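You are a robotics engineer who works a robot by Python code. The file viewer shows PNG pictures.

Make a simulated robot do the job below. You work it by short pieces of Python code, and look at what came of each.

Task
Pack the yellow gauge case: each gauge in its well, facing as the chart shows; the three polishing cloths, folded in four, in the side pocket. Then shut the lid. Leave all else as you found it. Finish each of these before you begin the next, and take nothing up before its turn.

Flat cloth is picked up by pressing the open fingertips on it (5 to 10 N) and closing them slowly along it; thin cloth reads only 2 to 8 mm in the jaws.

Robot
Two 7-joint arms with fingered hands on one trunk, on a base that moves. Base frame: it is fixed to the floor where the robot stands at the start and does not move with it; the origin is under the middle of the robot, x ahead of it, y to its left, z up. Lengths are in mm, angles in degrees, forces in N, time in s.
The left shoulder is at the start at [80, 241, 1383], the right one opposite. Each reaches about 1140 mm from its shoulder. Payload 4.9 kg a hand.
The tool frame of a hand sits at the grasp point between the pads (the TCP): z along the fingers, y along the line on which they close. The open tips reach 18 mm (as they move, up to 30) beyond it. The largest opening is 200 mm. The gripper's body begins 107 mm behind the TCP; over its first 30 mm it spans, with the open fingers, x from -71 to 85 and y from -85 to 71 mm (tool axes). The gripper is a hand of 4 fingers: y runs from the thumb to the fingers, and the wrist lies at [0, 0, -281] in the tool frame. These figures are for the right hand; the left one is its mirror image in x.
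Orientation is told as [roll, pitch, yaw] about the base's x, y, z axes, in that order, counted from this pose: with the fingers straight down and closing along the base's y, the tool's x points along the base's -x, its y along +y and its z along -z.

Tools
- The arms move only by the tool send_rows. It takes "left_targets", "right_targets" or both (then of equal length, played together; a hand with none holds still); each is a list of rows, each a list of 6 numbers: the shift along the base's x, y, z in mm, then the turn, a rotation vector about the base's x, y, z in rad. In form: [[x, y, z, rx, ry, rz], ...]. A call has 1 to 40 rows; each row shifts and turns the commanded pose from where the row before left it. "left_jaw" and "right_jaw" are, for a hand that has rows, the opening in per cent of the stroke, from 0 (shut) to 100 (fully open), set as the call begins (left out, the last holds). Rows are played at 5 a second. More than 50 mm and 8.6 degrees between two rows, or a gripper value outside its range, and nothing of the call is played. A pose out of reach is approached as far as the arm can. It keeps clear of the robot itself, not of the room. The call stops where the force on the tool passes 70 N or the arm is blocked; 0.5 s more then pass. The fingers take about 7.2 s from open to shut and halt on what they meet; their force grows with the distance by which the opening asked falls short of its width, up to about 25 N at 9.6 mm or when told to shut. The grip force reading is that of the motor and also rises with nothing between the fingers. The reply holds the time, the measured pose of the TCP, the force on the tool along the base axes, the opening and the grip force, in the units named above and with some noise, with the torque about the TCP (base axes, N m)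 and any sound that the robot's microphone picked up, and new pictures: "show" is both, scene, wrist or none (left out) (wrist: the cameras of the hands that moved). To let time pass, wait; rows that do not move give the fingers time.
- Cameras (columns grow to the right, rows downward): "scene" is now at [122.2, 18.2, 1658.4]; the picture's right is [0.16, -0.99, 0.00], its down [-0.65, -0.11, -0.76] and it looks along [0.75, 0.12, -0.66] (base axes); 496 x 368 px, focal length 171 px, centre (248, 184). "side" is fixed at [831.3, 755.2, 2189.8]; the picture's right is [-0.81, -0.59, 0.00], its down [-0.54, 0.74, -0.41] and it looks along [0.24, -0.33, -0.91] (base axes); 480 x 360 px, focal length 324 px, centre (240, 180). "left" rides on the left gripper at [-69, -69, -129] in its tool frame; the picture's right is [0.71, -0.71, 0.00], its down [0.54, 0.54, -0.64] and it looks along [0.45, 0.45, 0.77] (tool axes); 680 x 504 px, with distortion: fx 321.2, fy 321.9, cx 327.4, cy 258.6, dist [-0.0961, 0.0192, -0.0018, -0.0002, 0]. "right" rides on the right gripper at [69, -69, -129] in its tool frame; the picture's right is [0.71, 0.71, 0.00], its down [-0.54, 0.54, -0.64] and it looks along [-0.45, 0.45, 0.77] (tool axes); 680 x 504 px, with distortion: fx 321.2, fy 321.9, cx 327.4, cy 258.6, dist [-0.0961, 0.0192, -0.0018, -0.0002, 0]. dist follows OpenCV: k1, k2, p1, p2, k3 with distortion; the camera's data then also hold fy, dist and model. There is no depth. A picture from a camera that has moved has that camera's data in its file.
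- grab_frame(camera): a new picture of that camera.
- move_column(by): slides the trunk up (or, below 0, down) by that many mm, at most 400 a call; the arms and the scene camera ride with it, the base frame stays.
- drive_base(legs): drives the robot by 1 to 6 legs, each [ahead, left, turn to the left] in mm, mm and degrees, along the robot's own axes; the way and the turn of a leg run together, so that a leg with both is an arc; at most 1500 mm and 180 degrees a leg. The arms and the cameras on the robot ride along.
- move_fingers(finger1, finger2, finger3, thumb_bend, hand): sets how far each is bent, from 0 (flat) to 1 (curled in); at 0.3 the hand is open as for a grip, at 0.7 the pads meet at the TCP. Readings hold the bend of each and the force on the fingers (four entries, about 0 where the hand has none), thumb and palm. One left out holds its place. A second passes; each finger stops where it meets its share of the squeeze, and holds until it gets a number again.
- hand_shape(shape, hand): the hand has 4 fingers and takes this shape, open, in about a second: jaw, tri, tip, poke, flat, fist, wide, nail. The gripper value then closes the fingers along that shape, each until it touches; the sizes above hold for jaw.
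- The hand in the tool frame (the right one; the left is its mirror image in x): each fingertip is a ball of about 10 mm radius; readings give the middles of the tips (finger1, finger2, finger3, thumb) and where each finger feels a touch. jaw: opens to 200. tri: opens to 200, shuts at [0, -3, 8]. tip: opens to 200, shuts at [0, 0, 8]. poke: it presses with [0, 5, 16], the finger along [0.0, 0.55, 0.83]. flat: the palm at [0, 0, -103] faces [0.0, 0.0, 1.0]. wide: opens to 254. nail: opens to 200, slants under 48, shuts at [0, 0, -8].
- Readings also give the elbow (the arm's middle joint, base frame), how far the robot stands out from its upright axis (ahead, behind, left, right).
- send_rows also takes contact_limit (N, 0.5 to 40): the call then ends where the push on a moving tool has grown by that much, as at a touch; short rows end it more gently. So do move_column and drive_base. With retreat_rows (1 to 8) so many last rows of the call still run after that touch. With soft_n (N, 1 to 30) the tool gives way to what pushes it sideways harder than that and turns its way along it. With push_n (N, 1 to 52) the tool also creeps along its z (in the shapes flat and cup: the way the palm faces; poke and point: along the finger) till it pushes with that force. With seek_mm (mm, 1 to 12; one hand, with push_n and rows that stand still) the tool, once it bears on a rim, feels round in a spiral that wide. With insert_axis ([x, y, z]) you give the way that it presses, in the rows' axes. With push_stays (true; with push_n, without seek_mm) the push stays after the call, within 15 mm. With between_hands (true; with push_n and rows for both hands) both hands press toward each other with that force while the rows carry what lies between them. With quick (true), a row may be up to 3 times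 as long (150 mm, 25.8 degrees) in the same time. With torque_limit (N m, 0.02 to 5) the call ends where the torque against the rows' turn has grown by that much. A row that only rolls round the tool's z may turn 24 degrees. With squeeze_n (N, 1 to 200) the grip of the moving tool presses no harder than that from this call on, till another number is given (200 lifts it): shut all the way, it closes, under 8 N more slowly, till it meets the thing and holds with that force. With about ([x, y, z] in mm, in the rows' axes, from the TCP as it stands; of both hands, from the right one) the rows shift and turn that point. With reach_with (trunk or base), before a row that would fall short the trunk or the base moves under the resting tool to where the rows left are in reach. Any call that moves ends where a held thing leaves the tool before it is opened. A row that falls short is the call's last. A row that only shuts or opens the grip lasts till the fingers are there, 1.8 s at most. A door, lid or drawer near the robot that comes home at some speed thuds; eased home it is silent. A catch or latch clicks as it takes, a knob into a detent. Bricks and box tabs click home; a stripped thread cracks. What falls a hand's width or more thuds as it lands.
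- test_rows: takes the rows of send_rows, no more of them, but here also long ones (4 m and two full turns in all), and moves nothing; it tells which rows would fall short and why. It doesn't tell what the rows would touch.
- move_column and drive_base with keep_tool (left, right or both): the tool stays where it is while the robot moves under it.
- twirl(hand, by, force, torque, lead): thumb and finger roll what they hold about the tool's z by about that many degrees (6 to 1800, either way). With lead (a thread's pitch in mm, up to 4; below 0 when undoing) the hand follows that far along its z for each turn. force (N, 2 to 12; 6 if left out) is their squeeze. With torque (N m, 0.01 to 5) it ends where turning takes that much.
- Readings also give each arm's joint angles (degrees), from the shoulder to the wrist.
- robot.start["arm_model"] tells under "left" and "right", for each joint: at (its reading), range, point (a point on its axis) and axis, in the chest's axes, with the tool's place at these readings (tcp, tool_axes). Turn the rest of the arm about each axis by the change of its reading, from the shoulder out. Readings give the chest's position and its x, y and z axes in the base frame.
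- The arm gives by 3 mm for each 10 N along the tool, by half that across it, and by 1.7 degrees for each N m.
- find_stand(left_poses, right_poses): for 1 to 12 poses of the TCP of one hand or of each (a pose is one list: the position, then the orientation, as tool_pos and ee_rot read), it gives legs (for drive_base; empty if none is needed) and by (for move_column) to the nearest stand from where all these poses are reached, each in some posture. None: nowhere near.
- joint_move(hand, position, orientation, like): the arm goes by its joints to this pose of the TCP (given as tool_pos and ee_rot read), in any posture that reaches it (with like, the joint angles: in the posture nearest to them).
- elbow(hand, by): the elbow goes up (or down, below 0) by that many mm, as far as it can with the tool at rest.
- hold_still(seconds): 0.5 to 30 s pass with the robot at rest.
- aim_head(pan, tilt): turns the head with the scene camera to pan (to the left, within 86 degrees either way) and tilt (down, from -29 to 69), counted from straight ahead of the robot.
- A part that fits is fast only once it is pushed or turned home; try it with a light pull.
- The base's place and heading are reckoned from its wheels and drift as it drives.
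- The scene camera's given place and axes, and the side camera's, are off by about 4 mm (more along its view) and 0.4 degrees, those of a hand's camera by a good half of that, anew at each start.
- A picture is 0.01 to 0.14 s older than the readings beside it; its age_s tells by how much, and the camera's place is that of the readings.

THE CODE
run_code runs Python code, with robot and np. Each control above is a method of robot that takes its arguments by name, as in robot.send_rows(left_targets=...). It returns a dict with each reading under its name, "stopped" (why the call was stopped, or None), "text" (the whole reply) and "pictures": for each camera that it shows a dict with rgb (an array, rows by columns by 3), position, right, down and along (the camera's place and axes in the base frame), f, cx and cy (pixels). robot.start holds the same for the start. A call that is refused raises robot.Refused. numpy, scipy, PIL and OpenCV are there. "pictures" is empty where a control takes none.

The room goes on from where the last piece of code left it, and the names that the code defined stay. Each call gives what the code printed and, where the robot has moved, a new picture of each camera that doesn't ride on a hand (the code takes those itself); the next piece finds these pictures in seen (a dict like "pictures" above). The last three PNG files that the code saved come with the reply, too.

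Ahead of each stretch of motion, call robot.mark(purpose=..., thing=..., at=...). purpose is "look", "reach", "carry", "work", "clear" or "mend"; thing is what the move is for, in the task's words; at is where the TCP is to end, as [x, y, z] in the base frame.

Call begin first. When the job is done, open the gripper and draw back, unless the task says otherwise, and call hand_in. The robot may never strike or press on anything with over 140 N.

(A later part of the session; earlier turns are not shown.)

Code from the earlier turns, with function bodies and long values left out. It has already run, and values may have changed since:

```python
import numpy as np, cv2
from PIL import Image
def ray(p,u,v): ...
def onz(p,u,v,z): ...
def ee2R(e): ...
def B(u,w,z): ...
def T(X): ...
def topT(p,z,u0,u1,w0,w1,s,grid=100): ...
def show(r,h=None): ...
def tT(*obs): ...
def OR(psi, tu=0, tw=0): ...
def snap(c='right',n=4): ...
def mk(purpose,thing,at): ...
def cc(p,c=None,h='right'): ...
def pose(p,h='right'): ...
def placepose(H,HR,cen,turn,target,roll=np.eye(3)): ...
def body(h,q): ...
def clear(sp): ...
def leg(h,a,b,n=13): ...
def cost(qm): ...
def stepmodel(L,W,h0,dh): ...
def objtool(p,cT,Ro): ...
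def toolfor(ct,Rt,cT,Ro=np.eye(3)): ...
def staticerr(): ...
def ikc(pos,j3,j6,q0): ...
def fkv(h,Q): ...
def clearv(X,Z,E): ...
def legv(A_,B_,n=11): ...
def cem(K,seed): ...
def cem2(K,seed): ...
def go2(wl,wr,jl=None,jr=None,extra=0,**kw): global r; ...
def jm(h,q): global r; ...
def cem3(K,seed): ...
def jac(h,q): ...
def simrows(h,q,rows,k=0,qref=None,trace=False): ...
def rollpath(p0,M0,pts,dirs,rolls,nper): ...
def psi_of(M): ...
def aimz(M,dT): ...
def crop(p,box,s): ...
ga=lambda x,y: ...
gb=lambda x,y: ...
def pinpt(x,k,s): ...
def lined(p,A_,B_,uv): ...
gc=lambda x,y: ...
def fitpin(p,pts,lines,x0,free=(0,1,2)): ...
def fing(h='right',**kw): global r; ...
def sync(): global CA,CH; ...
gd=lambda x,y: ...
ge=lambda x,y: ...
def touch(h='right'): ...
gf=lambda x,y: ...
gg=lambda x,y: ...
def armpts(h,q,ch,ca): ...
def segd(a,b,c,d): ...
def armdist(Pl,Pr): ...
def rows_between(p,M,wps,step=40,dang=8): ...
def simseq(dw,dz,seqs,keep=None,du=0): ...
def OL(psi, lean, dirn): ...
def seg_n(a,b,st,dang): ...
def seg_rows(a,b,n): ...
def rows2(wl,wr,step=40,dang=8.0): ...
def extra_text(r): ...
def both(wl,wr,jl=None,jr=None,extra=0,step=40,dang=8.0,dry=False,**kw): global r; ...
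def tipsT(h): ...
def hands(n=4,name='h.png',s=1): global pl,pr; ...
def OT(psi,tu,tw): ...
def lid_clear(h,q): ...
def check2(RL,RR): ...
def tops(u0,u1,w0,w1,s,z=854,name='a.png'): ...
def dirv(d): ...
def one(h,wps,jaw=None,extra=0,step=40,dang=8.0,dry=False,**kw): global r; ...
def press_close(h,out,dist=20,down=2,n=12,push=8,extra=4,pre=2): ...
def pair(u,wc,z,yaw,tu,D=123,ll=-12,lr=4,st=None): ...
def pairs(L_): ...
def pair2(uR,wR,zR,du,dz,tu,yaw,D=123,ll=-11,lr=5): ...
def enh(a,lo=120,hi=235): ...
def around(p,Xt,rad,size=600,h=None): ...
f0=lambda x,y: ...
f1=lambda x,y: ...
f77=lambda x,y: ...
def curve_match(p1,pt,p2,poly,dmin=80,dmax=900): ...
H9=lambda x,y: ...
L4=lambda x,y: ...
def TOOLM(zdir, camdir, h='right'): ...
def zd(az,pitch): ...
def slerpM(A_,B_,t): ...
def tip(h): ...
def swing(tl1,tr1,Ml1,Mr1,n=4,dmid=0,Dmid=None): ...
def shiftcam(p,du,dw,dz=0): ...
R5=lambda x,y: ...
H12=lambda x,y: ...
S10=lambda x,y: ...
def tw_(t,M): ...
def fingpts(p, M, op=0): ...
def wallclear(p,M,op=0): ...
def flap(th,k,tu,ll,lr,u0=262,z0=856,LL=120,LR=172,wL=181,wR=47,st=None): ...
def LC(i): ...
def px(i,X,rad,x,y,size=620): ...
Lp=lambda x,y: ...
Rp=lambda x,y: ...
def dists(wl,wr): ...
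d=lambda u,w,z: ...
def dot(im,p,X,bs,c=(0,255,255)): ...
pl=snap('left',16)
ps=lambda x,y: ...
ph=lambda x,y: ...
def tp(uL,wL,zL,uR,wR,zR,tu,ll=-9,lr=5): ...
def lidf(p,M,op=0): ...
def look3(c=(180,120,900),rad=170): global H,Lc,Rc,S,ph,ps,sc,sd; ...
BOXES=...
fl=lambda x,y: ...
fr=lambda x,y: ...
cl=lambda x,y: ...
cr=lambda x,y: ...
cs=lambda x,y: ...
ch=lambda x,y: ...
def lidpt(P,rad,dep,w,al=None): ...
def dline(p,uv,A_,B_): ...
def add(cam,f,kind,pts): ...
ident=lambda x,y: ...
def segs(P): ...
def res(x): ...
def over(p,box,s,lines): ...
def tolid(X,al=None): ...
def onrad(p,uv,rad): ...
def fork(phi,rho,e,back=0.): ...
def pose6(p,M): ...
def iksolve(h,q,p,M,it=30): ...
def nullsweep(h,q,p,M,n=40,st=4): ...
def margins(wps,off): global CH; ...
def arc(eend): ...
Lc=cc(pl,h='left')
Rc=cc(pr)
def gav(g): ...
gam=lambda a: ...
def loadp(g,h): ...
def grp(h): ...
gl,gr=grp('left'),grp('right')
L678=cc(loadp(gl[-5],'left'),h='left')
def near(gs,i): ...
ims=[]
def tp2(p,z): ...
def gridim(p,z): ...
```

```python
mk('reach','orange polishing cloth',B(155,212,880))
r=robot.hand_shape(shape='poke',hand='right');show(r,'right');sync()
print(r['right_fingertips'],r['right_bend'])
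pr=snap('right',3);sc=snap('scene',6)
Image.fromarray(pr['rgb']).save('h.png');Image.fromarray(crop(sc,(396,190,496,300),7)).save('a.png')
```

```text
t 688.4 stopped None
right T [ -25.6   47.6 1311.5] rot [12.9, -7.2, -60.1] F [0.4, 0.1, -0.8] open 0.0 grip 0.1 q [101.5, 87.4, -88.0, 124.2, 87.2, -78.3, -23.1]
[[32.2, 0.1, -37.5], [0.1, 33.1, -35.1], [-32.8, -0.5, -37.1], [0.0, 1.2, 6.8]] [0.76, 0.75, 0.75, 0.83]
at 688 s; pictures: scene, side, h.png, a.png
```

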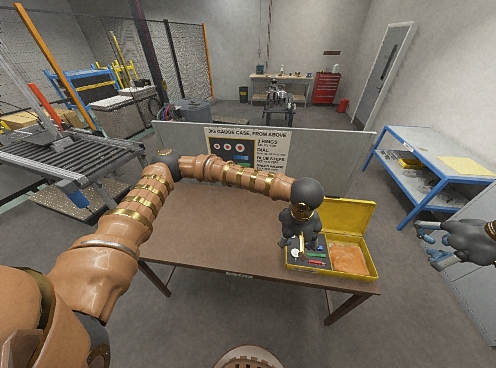

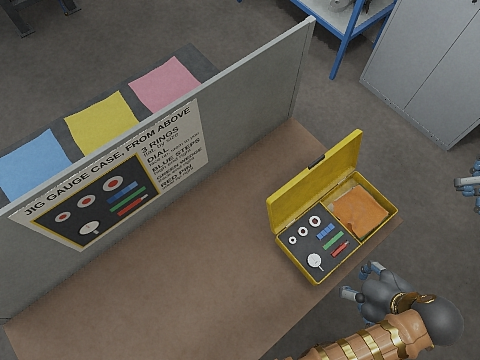

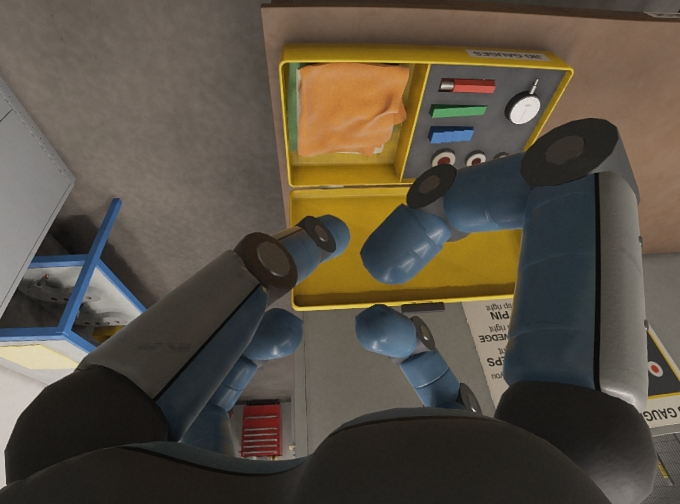

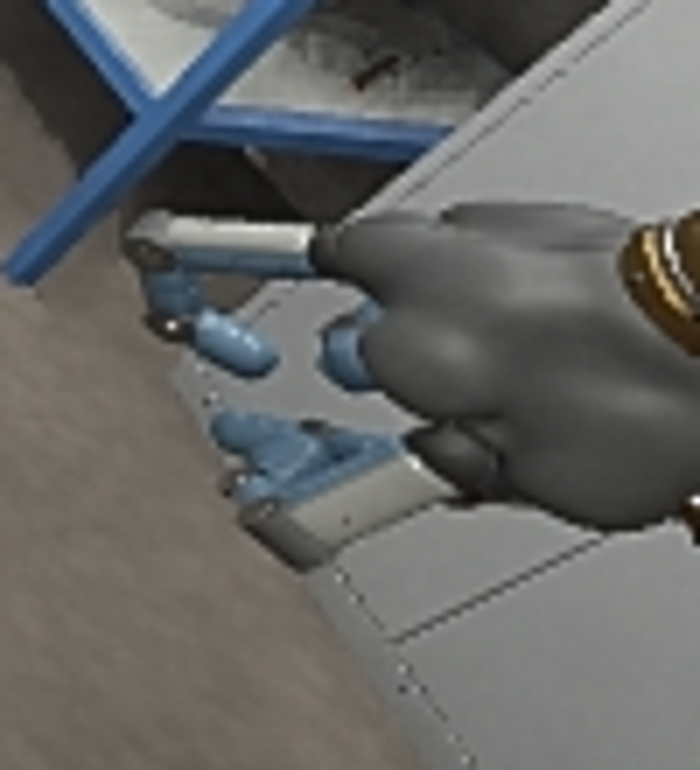

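```python
r=robot.move_fingers(thumb_bend=0.40,hand='right');show(r,'right');sync()
print(r['right_fingertips'],r['right_bend'])
TB=np.array(r['right_fingertips'][3])
def thumbpose(t,tu=36,tw=4):
    M=OR(-90,tu,tw);return (B(*t)-M@TB,M)
def pokepts(p,M):
    out=[]
    def chain(ch,c,s):
        for a,b in zip(ch[:-1],ch[1:]):
            for t in np.linspace(0,1,5):
                x=a+(b-a)*t;out.append([*T(p+M@[x[0]*c,x[0]*s,x[1]]),x[2]])
    cur=np.array([[32.5,-37,10],[61,-30.5,12],[89,-56,14],[53,-110,16]])
    for c,s in [(1,0),(0,1),(-1,0)]:chain(cur,c,s)
    op=-TB[1]-10;chain(np.array([[-TB[1],TB[2],10],[28+op*0.8,-15-op*0.1,12],[51+op*0.6,-45-op*0.25,14],[53,-110,16]]),0,-1)
    return np.array(out)
BX=dict(BOXES);BX['part']=([42,229,850],[287,476,914])
def pclear(p,M):
    Q=pokepts(p,M);res={}
    for k,(lo,hi) in BX.items():
        dd=np.linalg.norm(np.maximum(np.maximum(np.array(lo)-Q[:,:3],Q[:,:3]-np.array(hi)),0),axis=1)-Q[:,3];res[k]=(round(dd[:45].min()),round(dd[45:].min()))
    res['lidface']=round(min(20-tolid(x[:3])[1]-x[3] for x in Q));res['others zmin']=round((Q[:45,2]-Q[:45,3]).min());return res
for t in [(158,212.5,940),(158,212.5,866),(200,212.5,866),(200,212.5,920)]:print(t,T(thumbpose(t)[0]).round(),pclear(*thumbpose(t)))
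pre1=thumbpose((150,212.5,930))
mid=(B(110,150,1130),OR(-72,28,4))
one('right',[mid,pre1,thumbpose((158,212.5,866)),thumbpose((200,212.5,866))],dry=True)
```

```text
t 689.7 stopped None
right T [ -25.8   47.7 1311.5] rot [12.9, -7.2, -60.1] F [0.4, 0.1, -0.8] open 62.4 grip 0.1 q [101.5, 87.4, -88.0, 124.2, 87.2, -78.3, -23.1]
[[34.4, 0.2, -39.2], [-0.1, 34.3, -38.5], [-34.6, 0.2, -38.7], [0.3, -40.7, 17.5]] [0.75, 0.75, 0.75, 0.32]
(158, 212.5, 940) [181. 210. 978.] {'front': (125, 60), 'right': (132, 193), 'part': (81, 21), 'gauges': (67, 30), 'back': (119, 110), 'lidface': 112, 'others zmin': 987}
(158, 212.5, 866) [181. 210. 904.] {'front': (79, 21), 'right': (97, 183), 'part': (7, 7), 'gauges': (-7, 28), 'back': (64, 109), 'lidface': 93, 'others zmin': 913}
(200, 212.5, 866) [223. 210. 904.] {'front': (113, 60), 'right': (97, 183), 'part': (7, 7), 'gauges': (-7, 28), 'back': (34, 67), 'lidface': 53, 'others zmin': 913}
(200, 212.5, 920) [223. 210. 958.] {'front': (146, 80), 'right': (119, 189), 'part': (61, 8), 'gauges': (47, 28), 'back': (77, 67), 'lidface': 67, 'others zmin': 967}
rows 16 min d 362 end L [ 17.  86. -89. 125.  72. -91.  63.] R [  75.   42. -101.   85.   30.  -44.   25.] J4 range 125.0 125.0 85.0 124.0
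lid L [374, 374, 374, 374, 374, 374, 374, 374, 374, 374, 374, 374, 374, 374, 374, 374]
lid R [360, 333, 307, 281, 256, 231, 208, 186, 168, 146, 125, 104, 93, 81, 60, 40]
['every row is in reach']
at 690 s; pictures: scene, side
```

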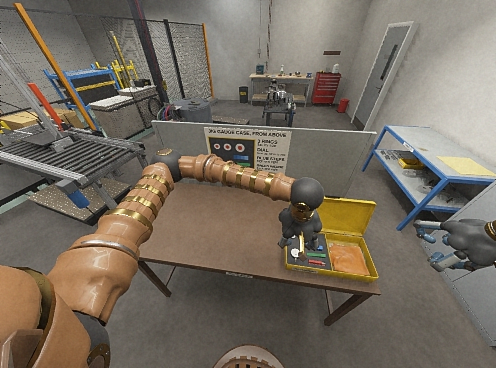

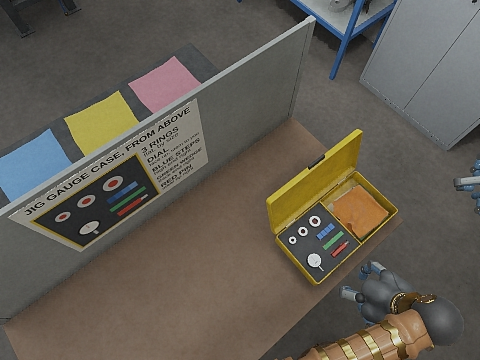

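```python
pr=snap('right',3);print(pr['r']['right_fingertips'],pr['r']['right_bend'])
Image.fromarray(pr['rgb']).resize((1360,1008),Image.LANCZOS).save('h.png')
def toolray(px,py):
    c=cc(pr);o,dd=ray(c,px,py);p=np.array(pr['r']['right_tool_pos']);M=ee2R(pr['r']['right_ee_rot']);return M.T@(o-p),M.T@dd
def onplane(px,py,ax,val):
    o,dd=toolray(px,py);return (o+dd*(val-o[ax])/dd[ax]).round(1)
print('f1 distal',onplane(432,185,1,-11),'mid',onplane(566,150,1,-12))
```

```text
[[34.4, 0.2, -39.2], [-0.1, 34.3, -38.5], [-34.6, 0.2, -38.7], [0.3, -40.7, 17.5]] [0.75, 0.75, 0.75, 0.32]
f1 distal [ 59.4 -11.  -33.9] mid [ 90.  -12.  -59.2]
at 690 s; pictures: h.png
```

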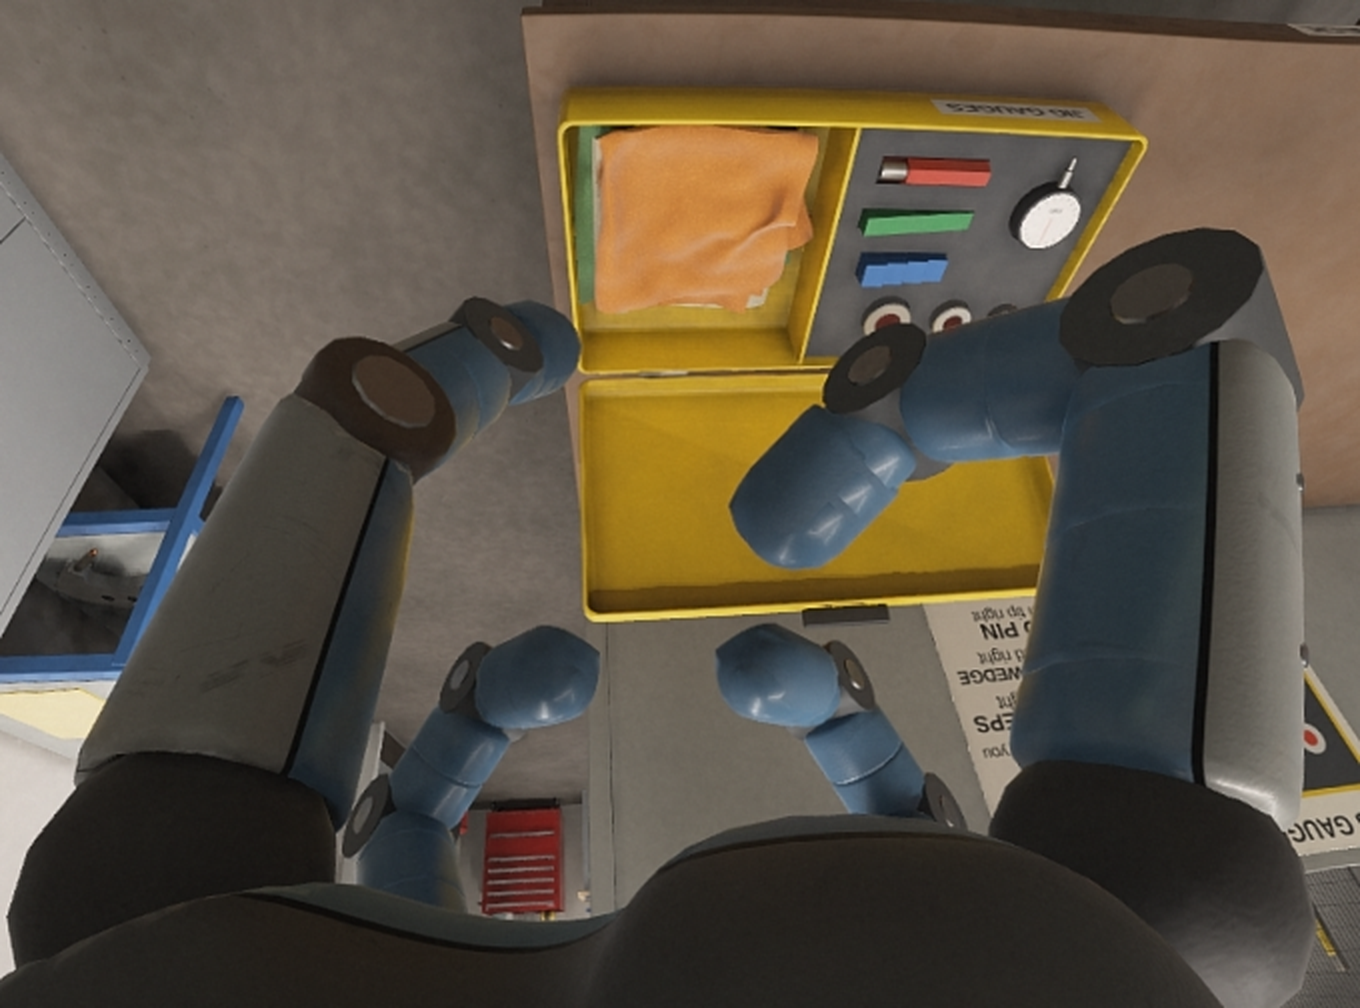

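```python
td=onplane(253,166,0,11);tm=onplane(196,195,0,12);fd=onplane(437,184,1,-11);fm=onplane(575,146,1,-12);print(td,tm,fd,fm)
def thumbpose(t,tu=36,tw=4,psi=-90):
    M=OR(psi,tu,tw);return (B(*t)-M@TB,M)
def pokepts(p,M):
    out=[]
    def chain(ch,c,s):
        for a,b in zip(ch[:-1],ch[1:]):
            for t in np.linspace(0,1,5):
                x=a+(b-a)*t;out.append([*T(p+M@[x[0]*c,x[0]*s,x[1]]),x[2]])
    cur=np.array([[34.4,-39,10],[fd[0],fd[2],11],[fm[0],fm[2],13],[53,-110,16]])
    for c,s in [(1,0),(0,1),(-1,0)]:chain(cur,c,s)
    chain(np.array([[-TB[1],TB[2],10],[-td[1],td[2],11],[-tm[1],tm[2],13],[53,-110,16]]),0,-1)
    return np.array(out)
BX['gauges']=([60,252,850],[270,470,927])
for tu,tw in [(30,4),(30,12),(25,14),(35,10),(35,14),(30,18)]:
    p,M=thumbpose((160,213,866),tu,tw);Q=pokepts(p,M)
    print(tu,tw,pclear(p,M),'thumb joints',Q[49,:3].round(),Q[54,:3].round(),'f1 dist',Q[4,:3].round(),'f3 dist',Q[34,:3].round())
```

```text
[ 11.  -52.7  -8.3] [ 12.  -64.7 -48.5] [ 60.9 -11.  -35.3] [ 91.8 -12.  -59.9]
30 4 {'front': (93, 36), 'right': (97, 184), 'part': (11, 6), 'gauges': (-2, 29), 'back': (56, 107), 'lidface': 78, 'others zmin': 917} thumb joints [137. 211. 882.] [106. 209. 911.] f1 dist [168. 269. 936.] f3 dist [170. 148. 928.]
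30 12 {'front': (89, 35), 'right': (84, 169), 'part': (17, 6), 'gauges': (5, 29), 'back': (55, 107), 'lidface': 77, 'others zmin': 908} thumb joints [137. 208. 882.] [106. 201. 910.] f1 dist [166. 260. 943.] f3 dist [172. 140. 919.]
25 14 {'front': (98, 43), 'right': (82, 166), 'part': (17, 6), 'gauges': (5, 29), 'back': (45, 107), 'lidface': 64, 'others zmin': 904} thumb joints [138. 207. 884.] [111. 198. 914.] f1 dist [172. 257. 944.] f3 dist [178. 139. 915.]
35 10 {'front': (81, 28), 'right': (87, 172), 'part': (16, 6), 'gauges': (4, 29), 'back': (65, 107), 'lidface': 90, 'others zmin': 911} thumb joints [135. 209. 880.] [103. 203. 905.] f1 dist [160. 262. 942.] f3 dist [166. 142. 922.]
35 14 {'front': (79, 27), 'right': (82, 164), 'part': (18, 6), 'gauges': (6, 29), 'back': (64, 107), 'lidface': 90, 'others zmin': 906} thumb joints [136. 208. 880.] [103. 199. 905.] f1 dist [159. 257. 945.] f3 dist [168. 139. 917.]
30 18 {'front': (87, 35), 'right': (77, 157), 'part': (19, 6), 'gauges': (9, 29), 'back': (54, 107), 'lidface': 76, 'others zmin': 900} thumb joints [137. 206. 881.] [107. 195. 908.] f1 dist [165. 252. 947.] f3 dist [174. 136. 911.]
at 690 s; pictures: none, as the robot has not moved
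```

```python
r=robot.move_fingers(thumb_bend=0.2,hand='right');show(r,'right');sync()
print(r['right_fingertips'],r['right_bend'])
TB=np.array(r['right_fingertips'][3])
pr=snap('right',3);Image.fromarray(pr['rgb']).resize((1360,1008),Image.LANCZOS).save('h.png')
```

```text
t 691.0 stopped None
right T [ -25.8   47.7 1311.5] rot [12.9, -7.2, -60.1] F [0.5, 0.0, -0.8] open 119.8 grip 0.1 q [101.5, 87.4, -88.0, 124.2, 87.2, -78.3, -23.1]
[[34.4, 0.2, -39.2], [-0.1, 34.3, -38.5], [-34.6, 0.2, -38.7], [-0.1, -124.1, 0.7]] [0.75, 0.75, 0.75, 0.33]
at 691 s; pictures: scene, side, h.png
```

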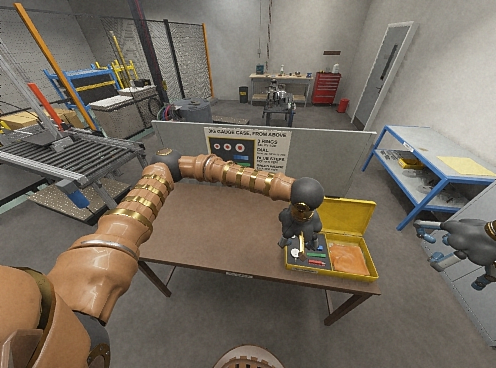

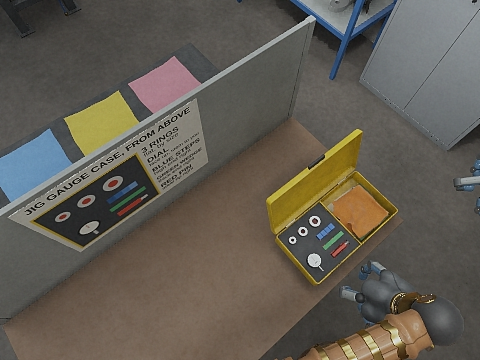

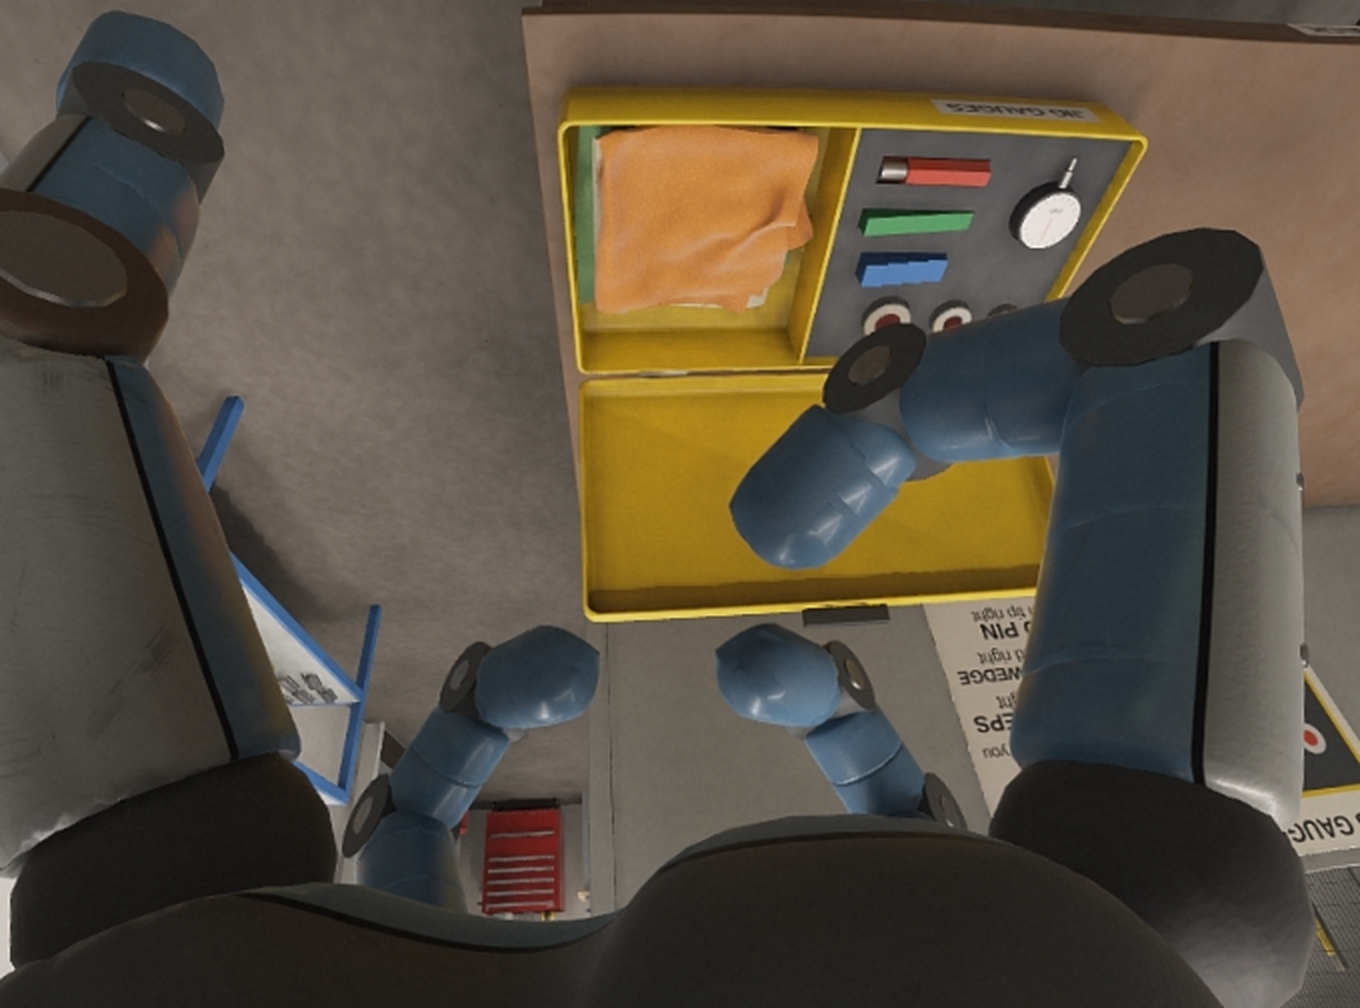

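```python
td=onplane(77,55,0,11);tm=onplane(26,130,0,12);print(td,tm)
for t in [(158,212.5,930),(158,212.5,866),(200,212.5,866),(200,212.5,925)]:
    p,M=thumbpose(t,45,1);Q=pokepts(p,M);print(t,T(p).round(),pclear(p,M),'thumb joints',Q[49,:3].round(),Q[54,:3].round())
pre1=thumbpose((158,212.5,925),45,1)
mid=(B(140,160,1150),OR(-74,34,2))
one('right',[mid,pre1,thumbpose((158,212.5,866),45,1),thumbpose((200,212.5,866),45,1)],dry=True)
```

```text
[  11.  -113.6  -25.5] [  12.  -100.   -65.3]
(158, 212.5, 930) [ 245.  212. 1018.] {'front': (193, 91), 'right': (164, 194), 'part': (119, 13), 'gauges': (106, 30), 'back': (119, 109), 'lidface': 76, 'others zmin': 1031} thumb joints [147. 212. 956.] [128. 211. 994.]
(158, 212.5, 866) [245. 212. 954.] {'front': (146, 66), 'right': (120, 190), 'part': (55, 5), 'gauges': (42, 28), 'back': (66, 109), 'lidface': 60, 'others zmin': 967} thumb joints [147. 212. 892.] [128. 211. 930.]
(200, 212.5, 866) [287. 212. 954.] {'front': (179, 108), 'right': (120, 190), 'part': (55, 5), 'gauges': (42, 28), 'back': (44, 67), 'lidface': 19, 'others zmin': 967} thumb joints [189. 212. 892.] [170. 211. 930.]
(200, 212.5, 925) [ 287.  212. 1013.] {'front': (217, 126), 'right': (161, 194), 'part': (114, 10), 'gauges': (101, 29), 'back': (102, 67), 'lidface': 35, 'others zmin': 1026} thumb joints [189. 212. 951.] [170. 211. 989.]
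rows 16 min d 344 end L [ 17.  86. -89. 125.  72. -91.  63.] R [ 70.  41. -95.  84.  21. -40.  30.] J4 range 125.0 125.0 84.0 124.0
lid L [374, 374, 374, 374, 374, 374, 374, 374, 374, 374, 374, 374, 374, 374, 374, 374]
lid R [358, 329, 300, 271, 244, 216, 188, 162, 135, 109, 82, 54, 46, 36, 15, -5]
['every row is in reach']
at 691 s; pictures: scene, side
```

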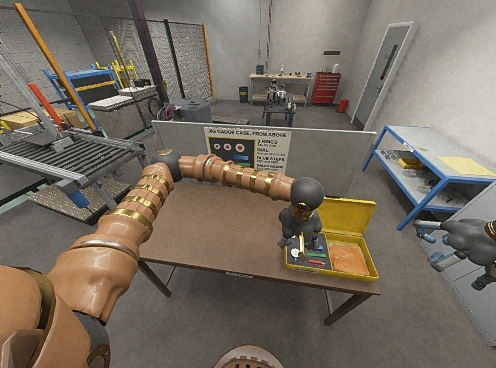

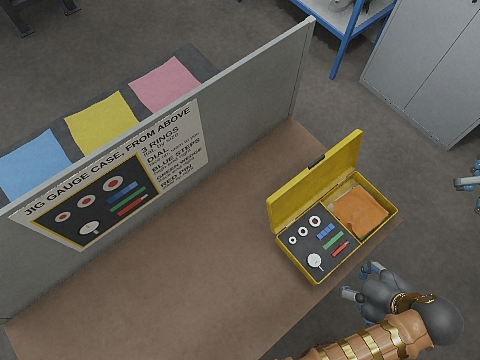

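```python
TU=47
pre1=thumbpose((158,212.5,905),TU,1);pre0=thumbpose((156,211,960),TU-2,1)
mk('reach','orange polishing cloth',pre1[0])
one('right',[mid,pre0,pre1+(20,)],extra=1)
print(tipsT('right'))
hands(6,'h.png');Lc=cc(pl,h='left');Rc=cc(pr)
```

```text
t 695.0 stopped None
right T [241.9 211.8 996. ] rot [47.0, 1.2, -104.1] F [1.1, -0.2, -2.2] open 126.9 grip 0.1 q [81.0, 40.4, -100.9, 96.4, 19.0, -44.2, 30.0]
   ff [0.0, 0.0, 0.0, 0.0, 0.0, 0.1] tips [[34.4, 0.2, -39.2], [-0.1, 34.3, -38.5], [-34.6, 0.2, -38.7], [-0.8, -133.4, -3.0]] []
[[ 213.2  245.5 1023.6]
 [ 237.2  210.6 1047.3]
 [ 213.9  176.5 1021.8]
 [ 148.7  212.5  900.5]]
at 695 s; pictures: scene, side, h.png
```

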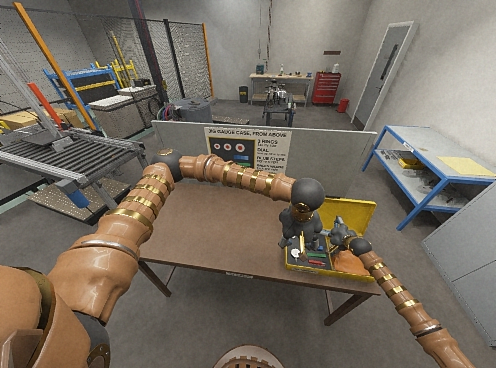

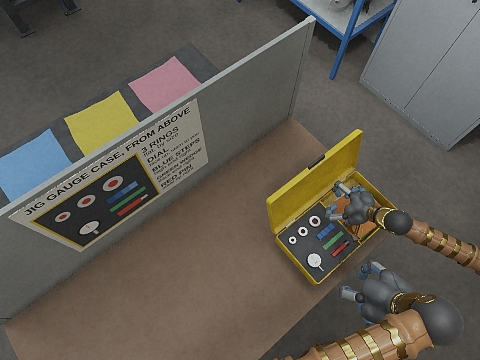

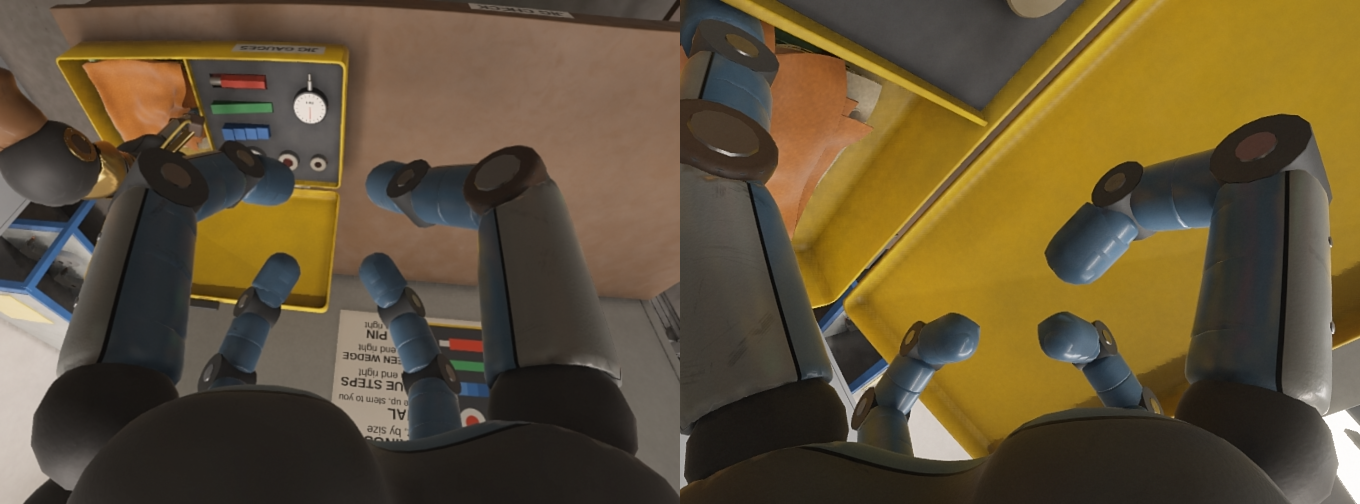

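```python
TB=np.array(pr['r']['right_fingertips'][3]);print(TB)
Image.fromarray(gam(crop(pr,(0,0,260,200),5))).save('a.png')
Image.fromarray(gridim(Rc,874)).save('b.png')
td=onplane(62,45,0,11);tm=onplane(43,128,0,12);print(td,tm)
for t in [(157,212.5,866),(198,212.5,866)]:
    for tu in (47,51):
        p,M=thumbpose(t,tu,1);Q=pokepts(p,M);print(t,T(p).round(),pclear(p,M),'thumb joints',Q[49,:3].round(),Q[54,:3].round())
```

```text
[  -0.8 -133.4   -3. ]
[  11.  -117.6  -27.7] [ 12.  -99.1 -62.9]
(157, 212.5, 866) [250. 212. 962.] {'front': (151, 74), 'right': (124, 190), 'part': (62, 5), 'gauges': (49, 27), 'back': (68, 110), 'lidface': 59, 'others zmin': 974} thumb joints [150. 213. 894.] [137. 212. 932.]
(157, 212.5, 866) [243. 212. 968.] {'front': (143, 70), 'right': (126, 190), 'part': (66, 5), 'gauges': (53, 27), 'back': (77, 110), 'lidface': 73, 'others zmin': 978} thumb joints [148. 213. 894.] [132. 212. 930.]
(198, 212.5, 866) [291. 212. 962.] {'front': (182, 115), 'right': (124, 190), 'part': (62, 5), 'gauges': (49, 27), 'back': (50, 69), 'lidface': 20, 'others zmin': 974} thumb joints [191. 213. 894.] [178. 212. 932.]
(198, 212.5, 866) [284. 212. 968.] {'front': (173, 110), 'right': (126, 190), 'part': (66, 5), 'gauges': (53, 27), 'back': (56, 69), 'lidface': 33, 'others zmin': 978} thumb joints [189. 213. 894.] [173. 212. 930.]
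at 695 s; pictures: a.png, b.png
```

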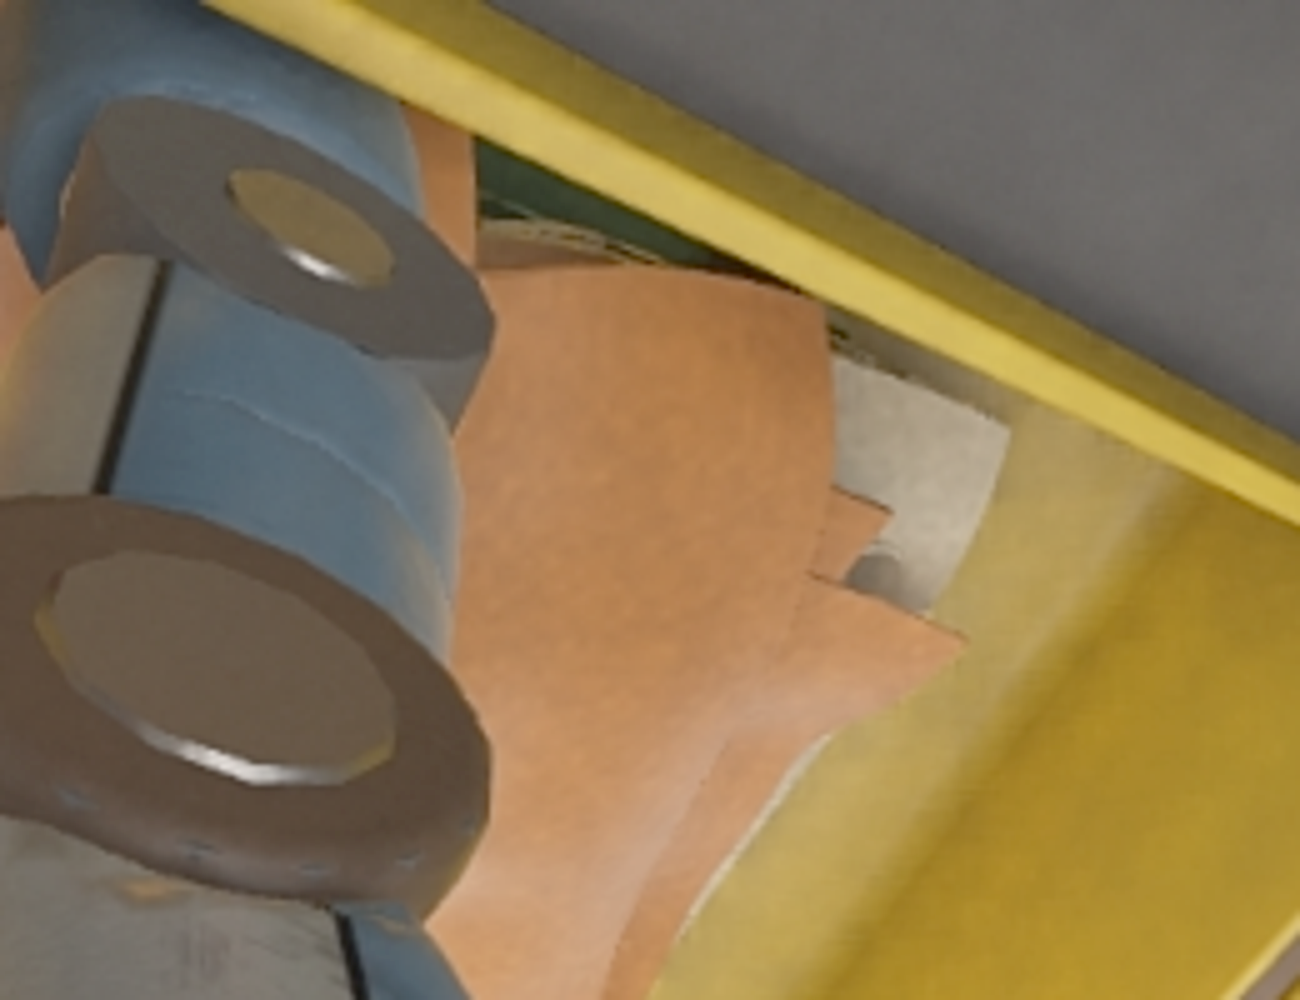

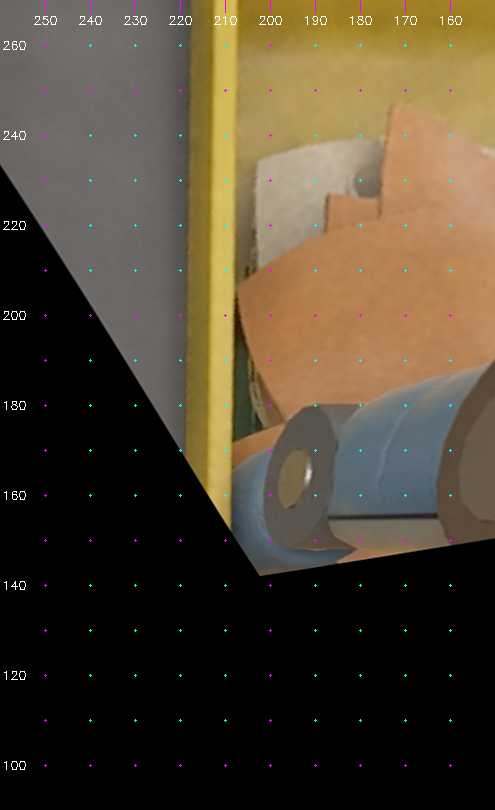

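```python
TU=49
p1=thumbpose((157,211.5,882),TU,1);p2=thumbpose((157,211.5,868.5),TU,1)
mk('work','orange polishing cloth',thumbpose((198,212,867),TU,1)[0])
one('right',[p1+(10,),p2+(4,)],extra=1,contact_limit=8)
print(tipsT('right'))
pr=snap('right',6);Rc=cc(pr)
Image.fromarray(gam(crop(pr,(0,0,260,200),5))).save('a.png')
```

```text
t 696.8 stopped None
right T [247.1 211.6 967. ] rot [48.7, 1.2, -104.1] F [0.0, -0.1, -0.5] open 126.9 grip 0.1 q [80.8, 37.9, -101.1, 91.9, 16.5, -38.9, 29.3]
   ff [0.0, 0.0, 0.0, 0.0, 0.0, 0.1] tips [[34.4, 0.2, -39.2], [-0.1, 34.3, -38.5], [-34.6, 0.2, -38.7], [-0.8, -133.4, -3.0]] []
[[ 217.6  245.3  993.7]
 [ 240.9  210.4 1018.2]
 [ 218.4  176.3  992. ]
 [ 156.8  212.4  868.8]]
at 697 s; pictures: scene, side, a.png
```

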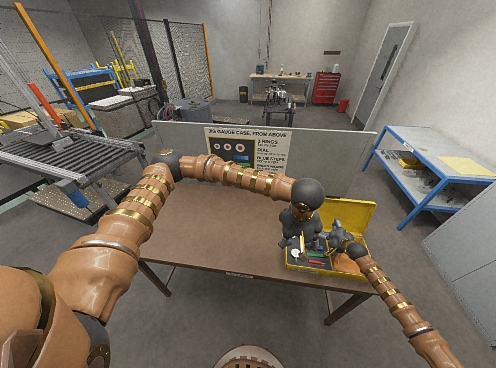

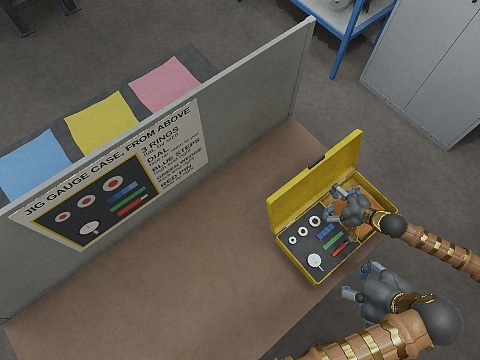

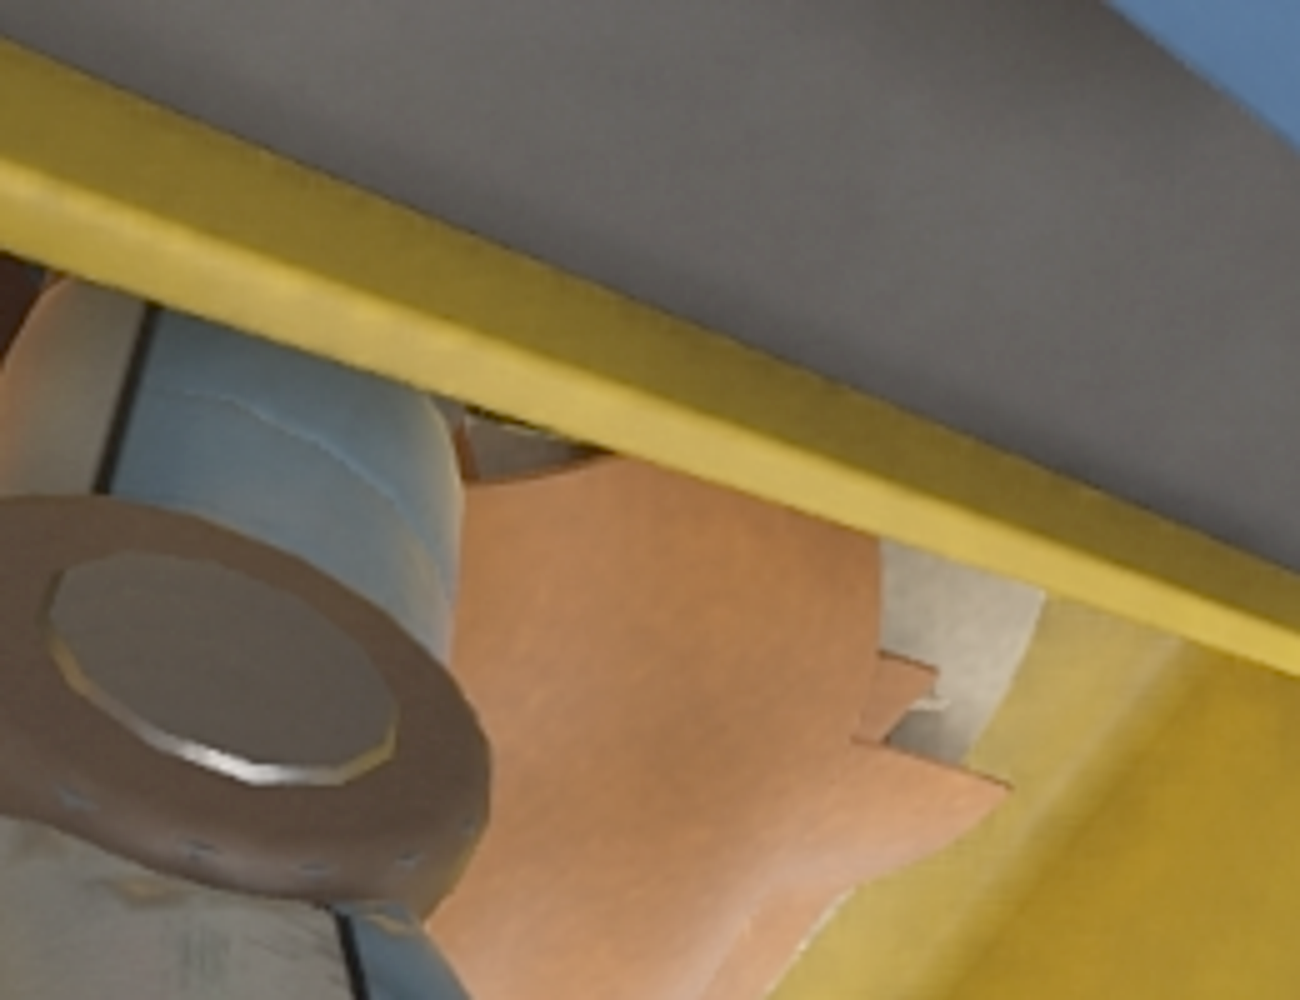

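```python
one('right',[thumbpose((157,211,864),TU,1)+(2.5,)],extra=1,contact_limit=8)
print(tipsT('right'));print([l for l in r['text'].split('\n') if 'touch' in l or 'feel' in l])
```

```text
t 697.9 stopped None
right T [246.2 211.6 963.2] rot [48.6, 1.0, -104.0] F [2.0, 0.6, 2.3] open 126.2 grip 0.0 q [80.7, 37.7, -101.1, 91.5, 16.3, -38.8, 29.2]
   ff [0.0, 0.1, 0.1, 0.0, 0.0, 0.0] tips [[34.4, 0.2, -39.2], [-0.1, 34.3, -38.5], [-34.6, 0.2, -38.7], [0.7, -131.2, -2.1]] []
[[ 216.7  245.3  989.9]
 [ 240.   210.5 1014.4]
 [ 217.6  176.3  988.3]
 [ 157.9  213.4  866.2]]
[]
at 698 s; pictures: scene, side
```

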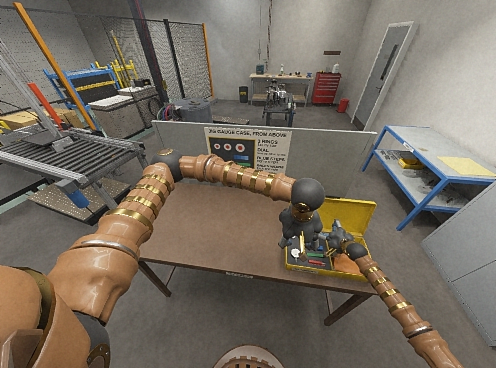

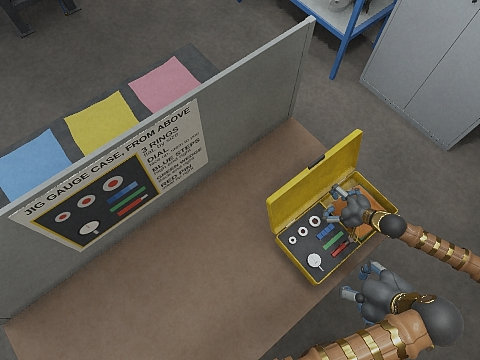

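```python
one('right',[thumbpose((178,210.5,863.5),TU,1)+(5,)],contact_limit=12)
print(tipsT('right'))
pr=snap('right',4);Rc=cc(pr)
Image.fromarray(gam(crop(pr,(0,0,260,260),4))).save('a.png')
```

```text
t 699.4 stopped None
right T [266.  211.1 962.4] rot [47.9, 0.9, -104.1] F [-3.4, 0.8, 4.8] open 128.5 grip 0.0 q [76.1, 38.6, -97.9, 88.3, 17.7, -38.9, 29.3]
   ff [0.0, 0.0, 0.0, 0.1, 0.0, 0.0] tips [[34.4, 0.2, -39.2], [-0.1, 34.3, -38.5], [-34.6, 0.2, -38.7], [0.3, -135.6, -3.9]] []
[[ 236.8  244.9  989.4]
 [ 260.4  210.1 1013.7]
 [ 237.6  175.9  987.9]
 [ 172.2  212.4  864.4]]
at 701 s; pictures: scene, side, a.png
```

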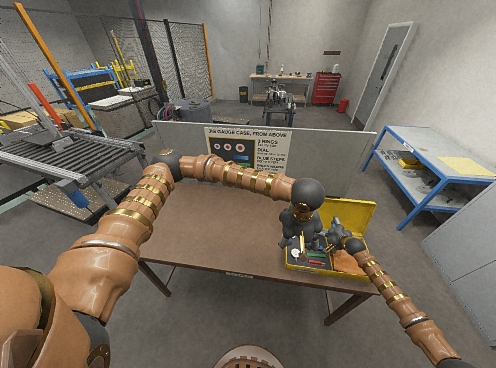

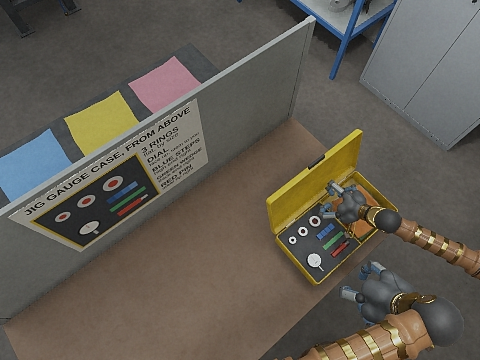

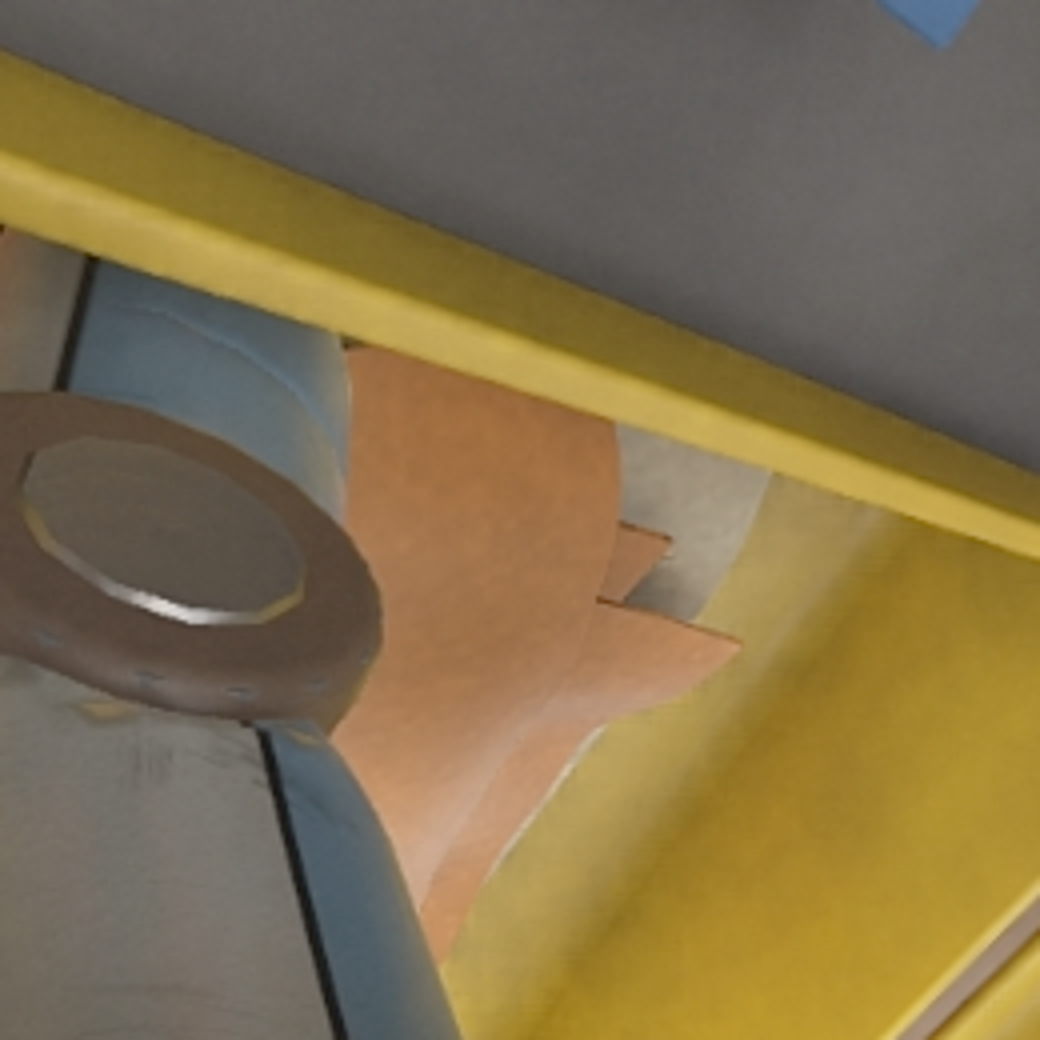

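```python
R695=cc(loadp(grp('right')[-3],'right'));print(T(np.array(R695['position'])))
Image.fromarray(np.hstack([gridim(R695,870),gridim(Rc,870)])).save('b.png')
sd=snap('side',12);S=shiftcam(sd,-2.9,-17.2);pl=snap('left',8);Lc=cc(pl,h='left')
Image.fromarray(np.hstack([topT(S,880,30,290,0,260,2.5,50),topT(Lc,880,30,290,0,260,2.5,50)])).save('a.png')
```

```text
[  99.4576292   278.58220841 1034.41832909]
at 708 s; pictures: b.png, a.png
```

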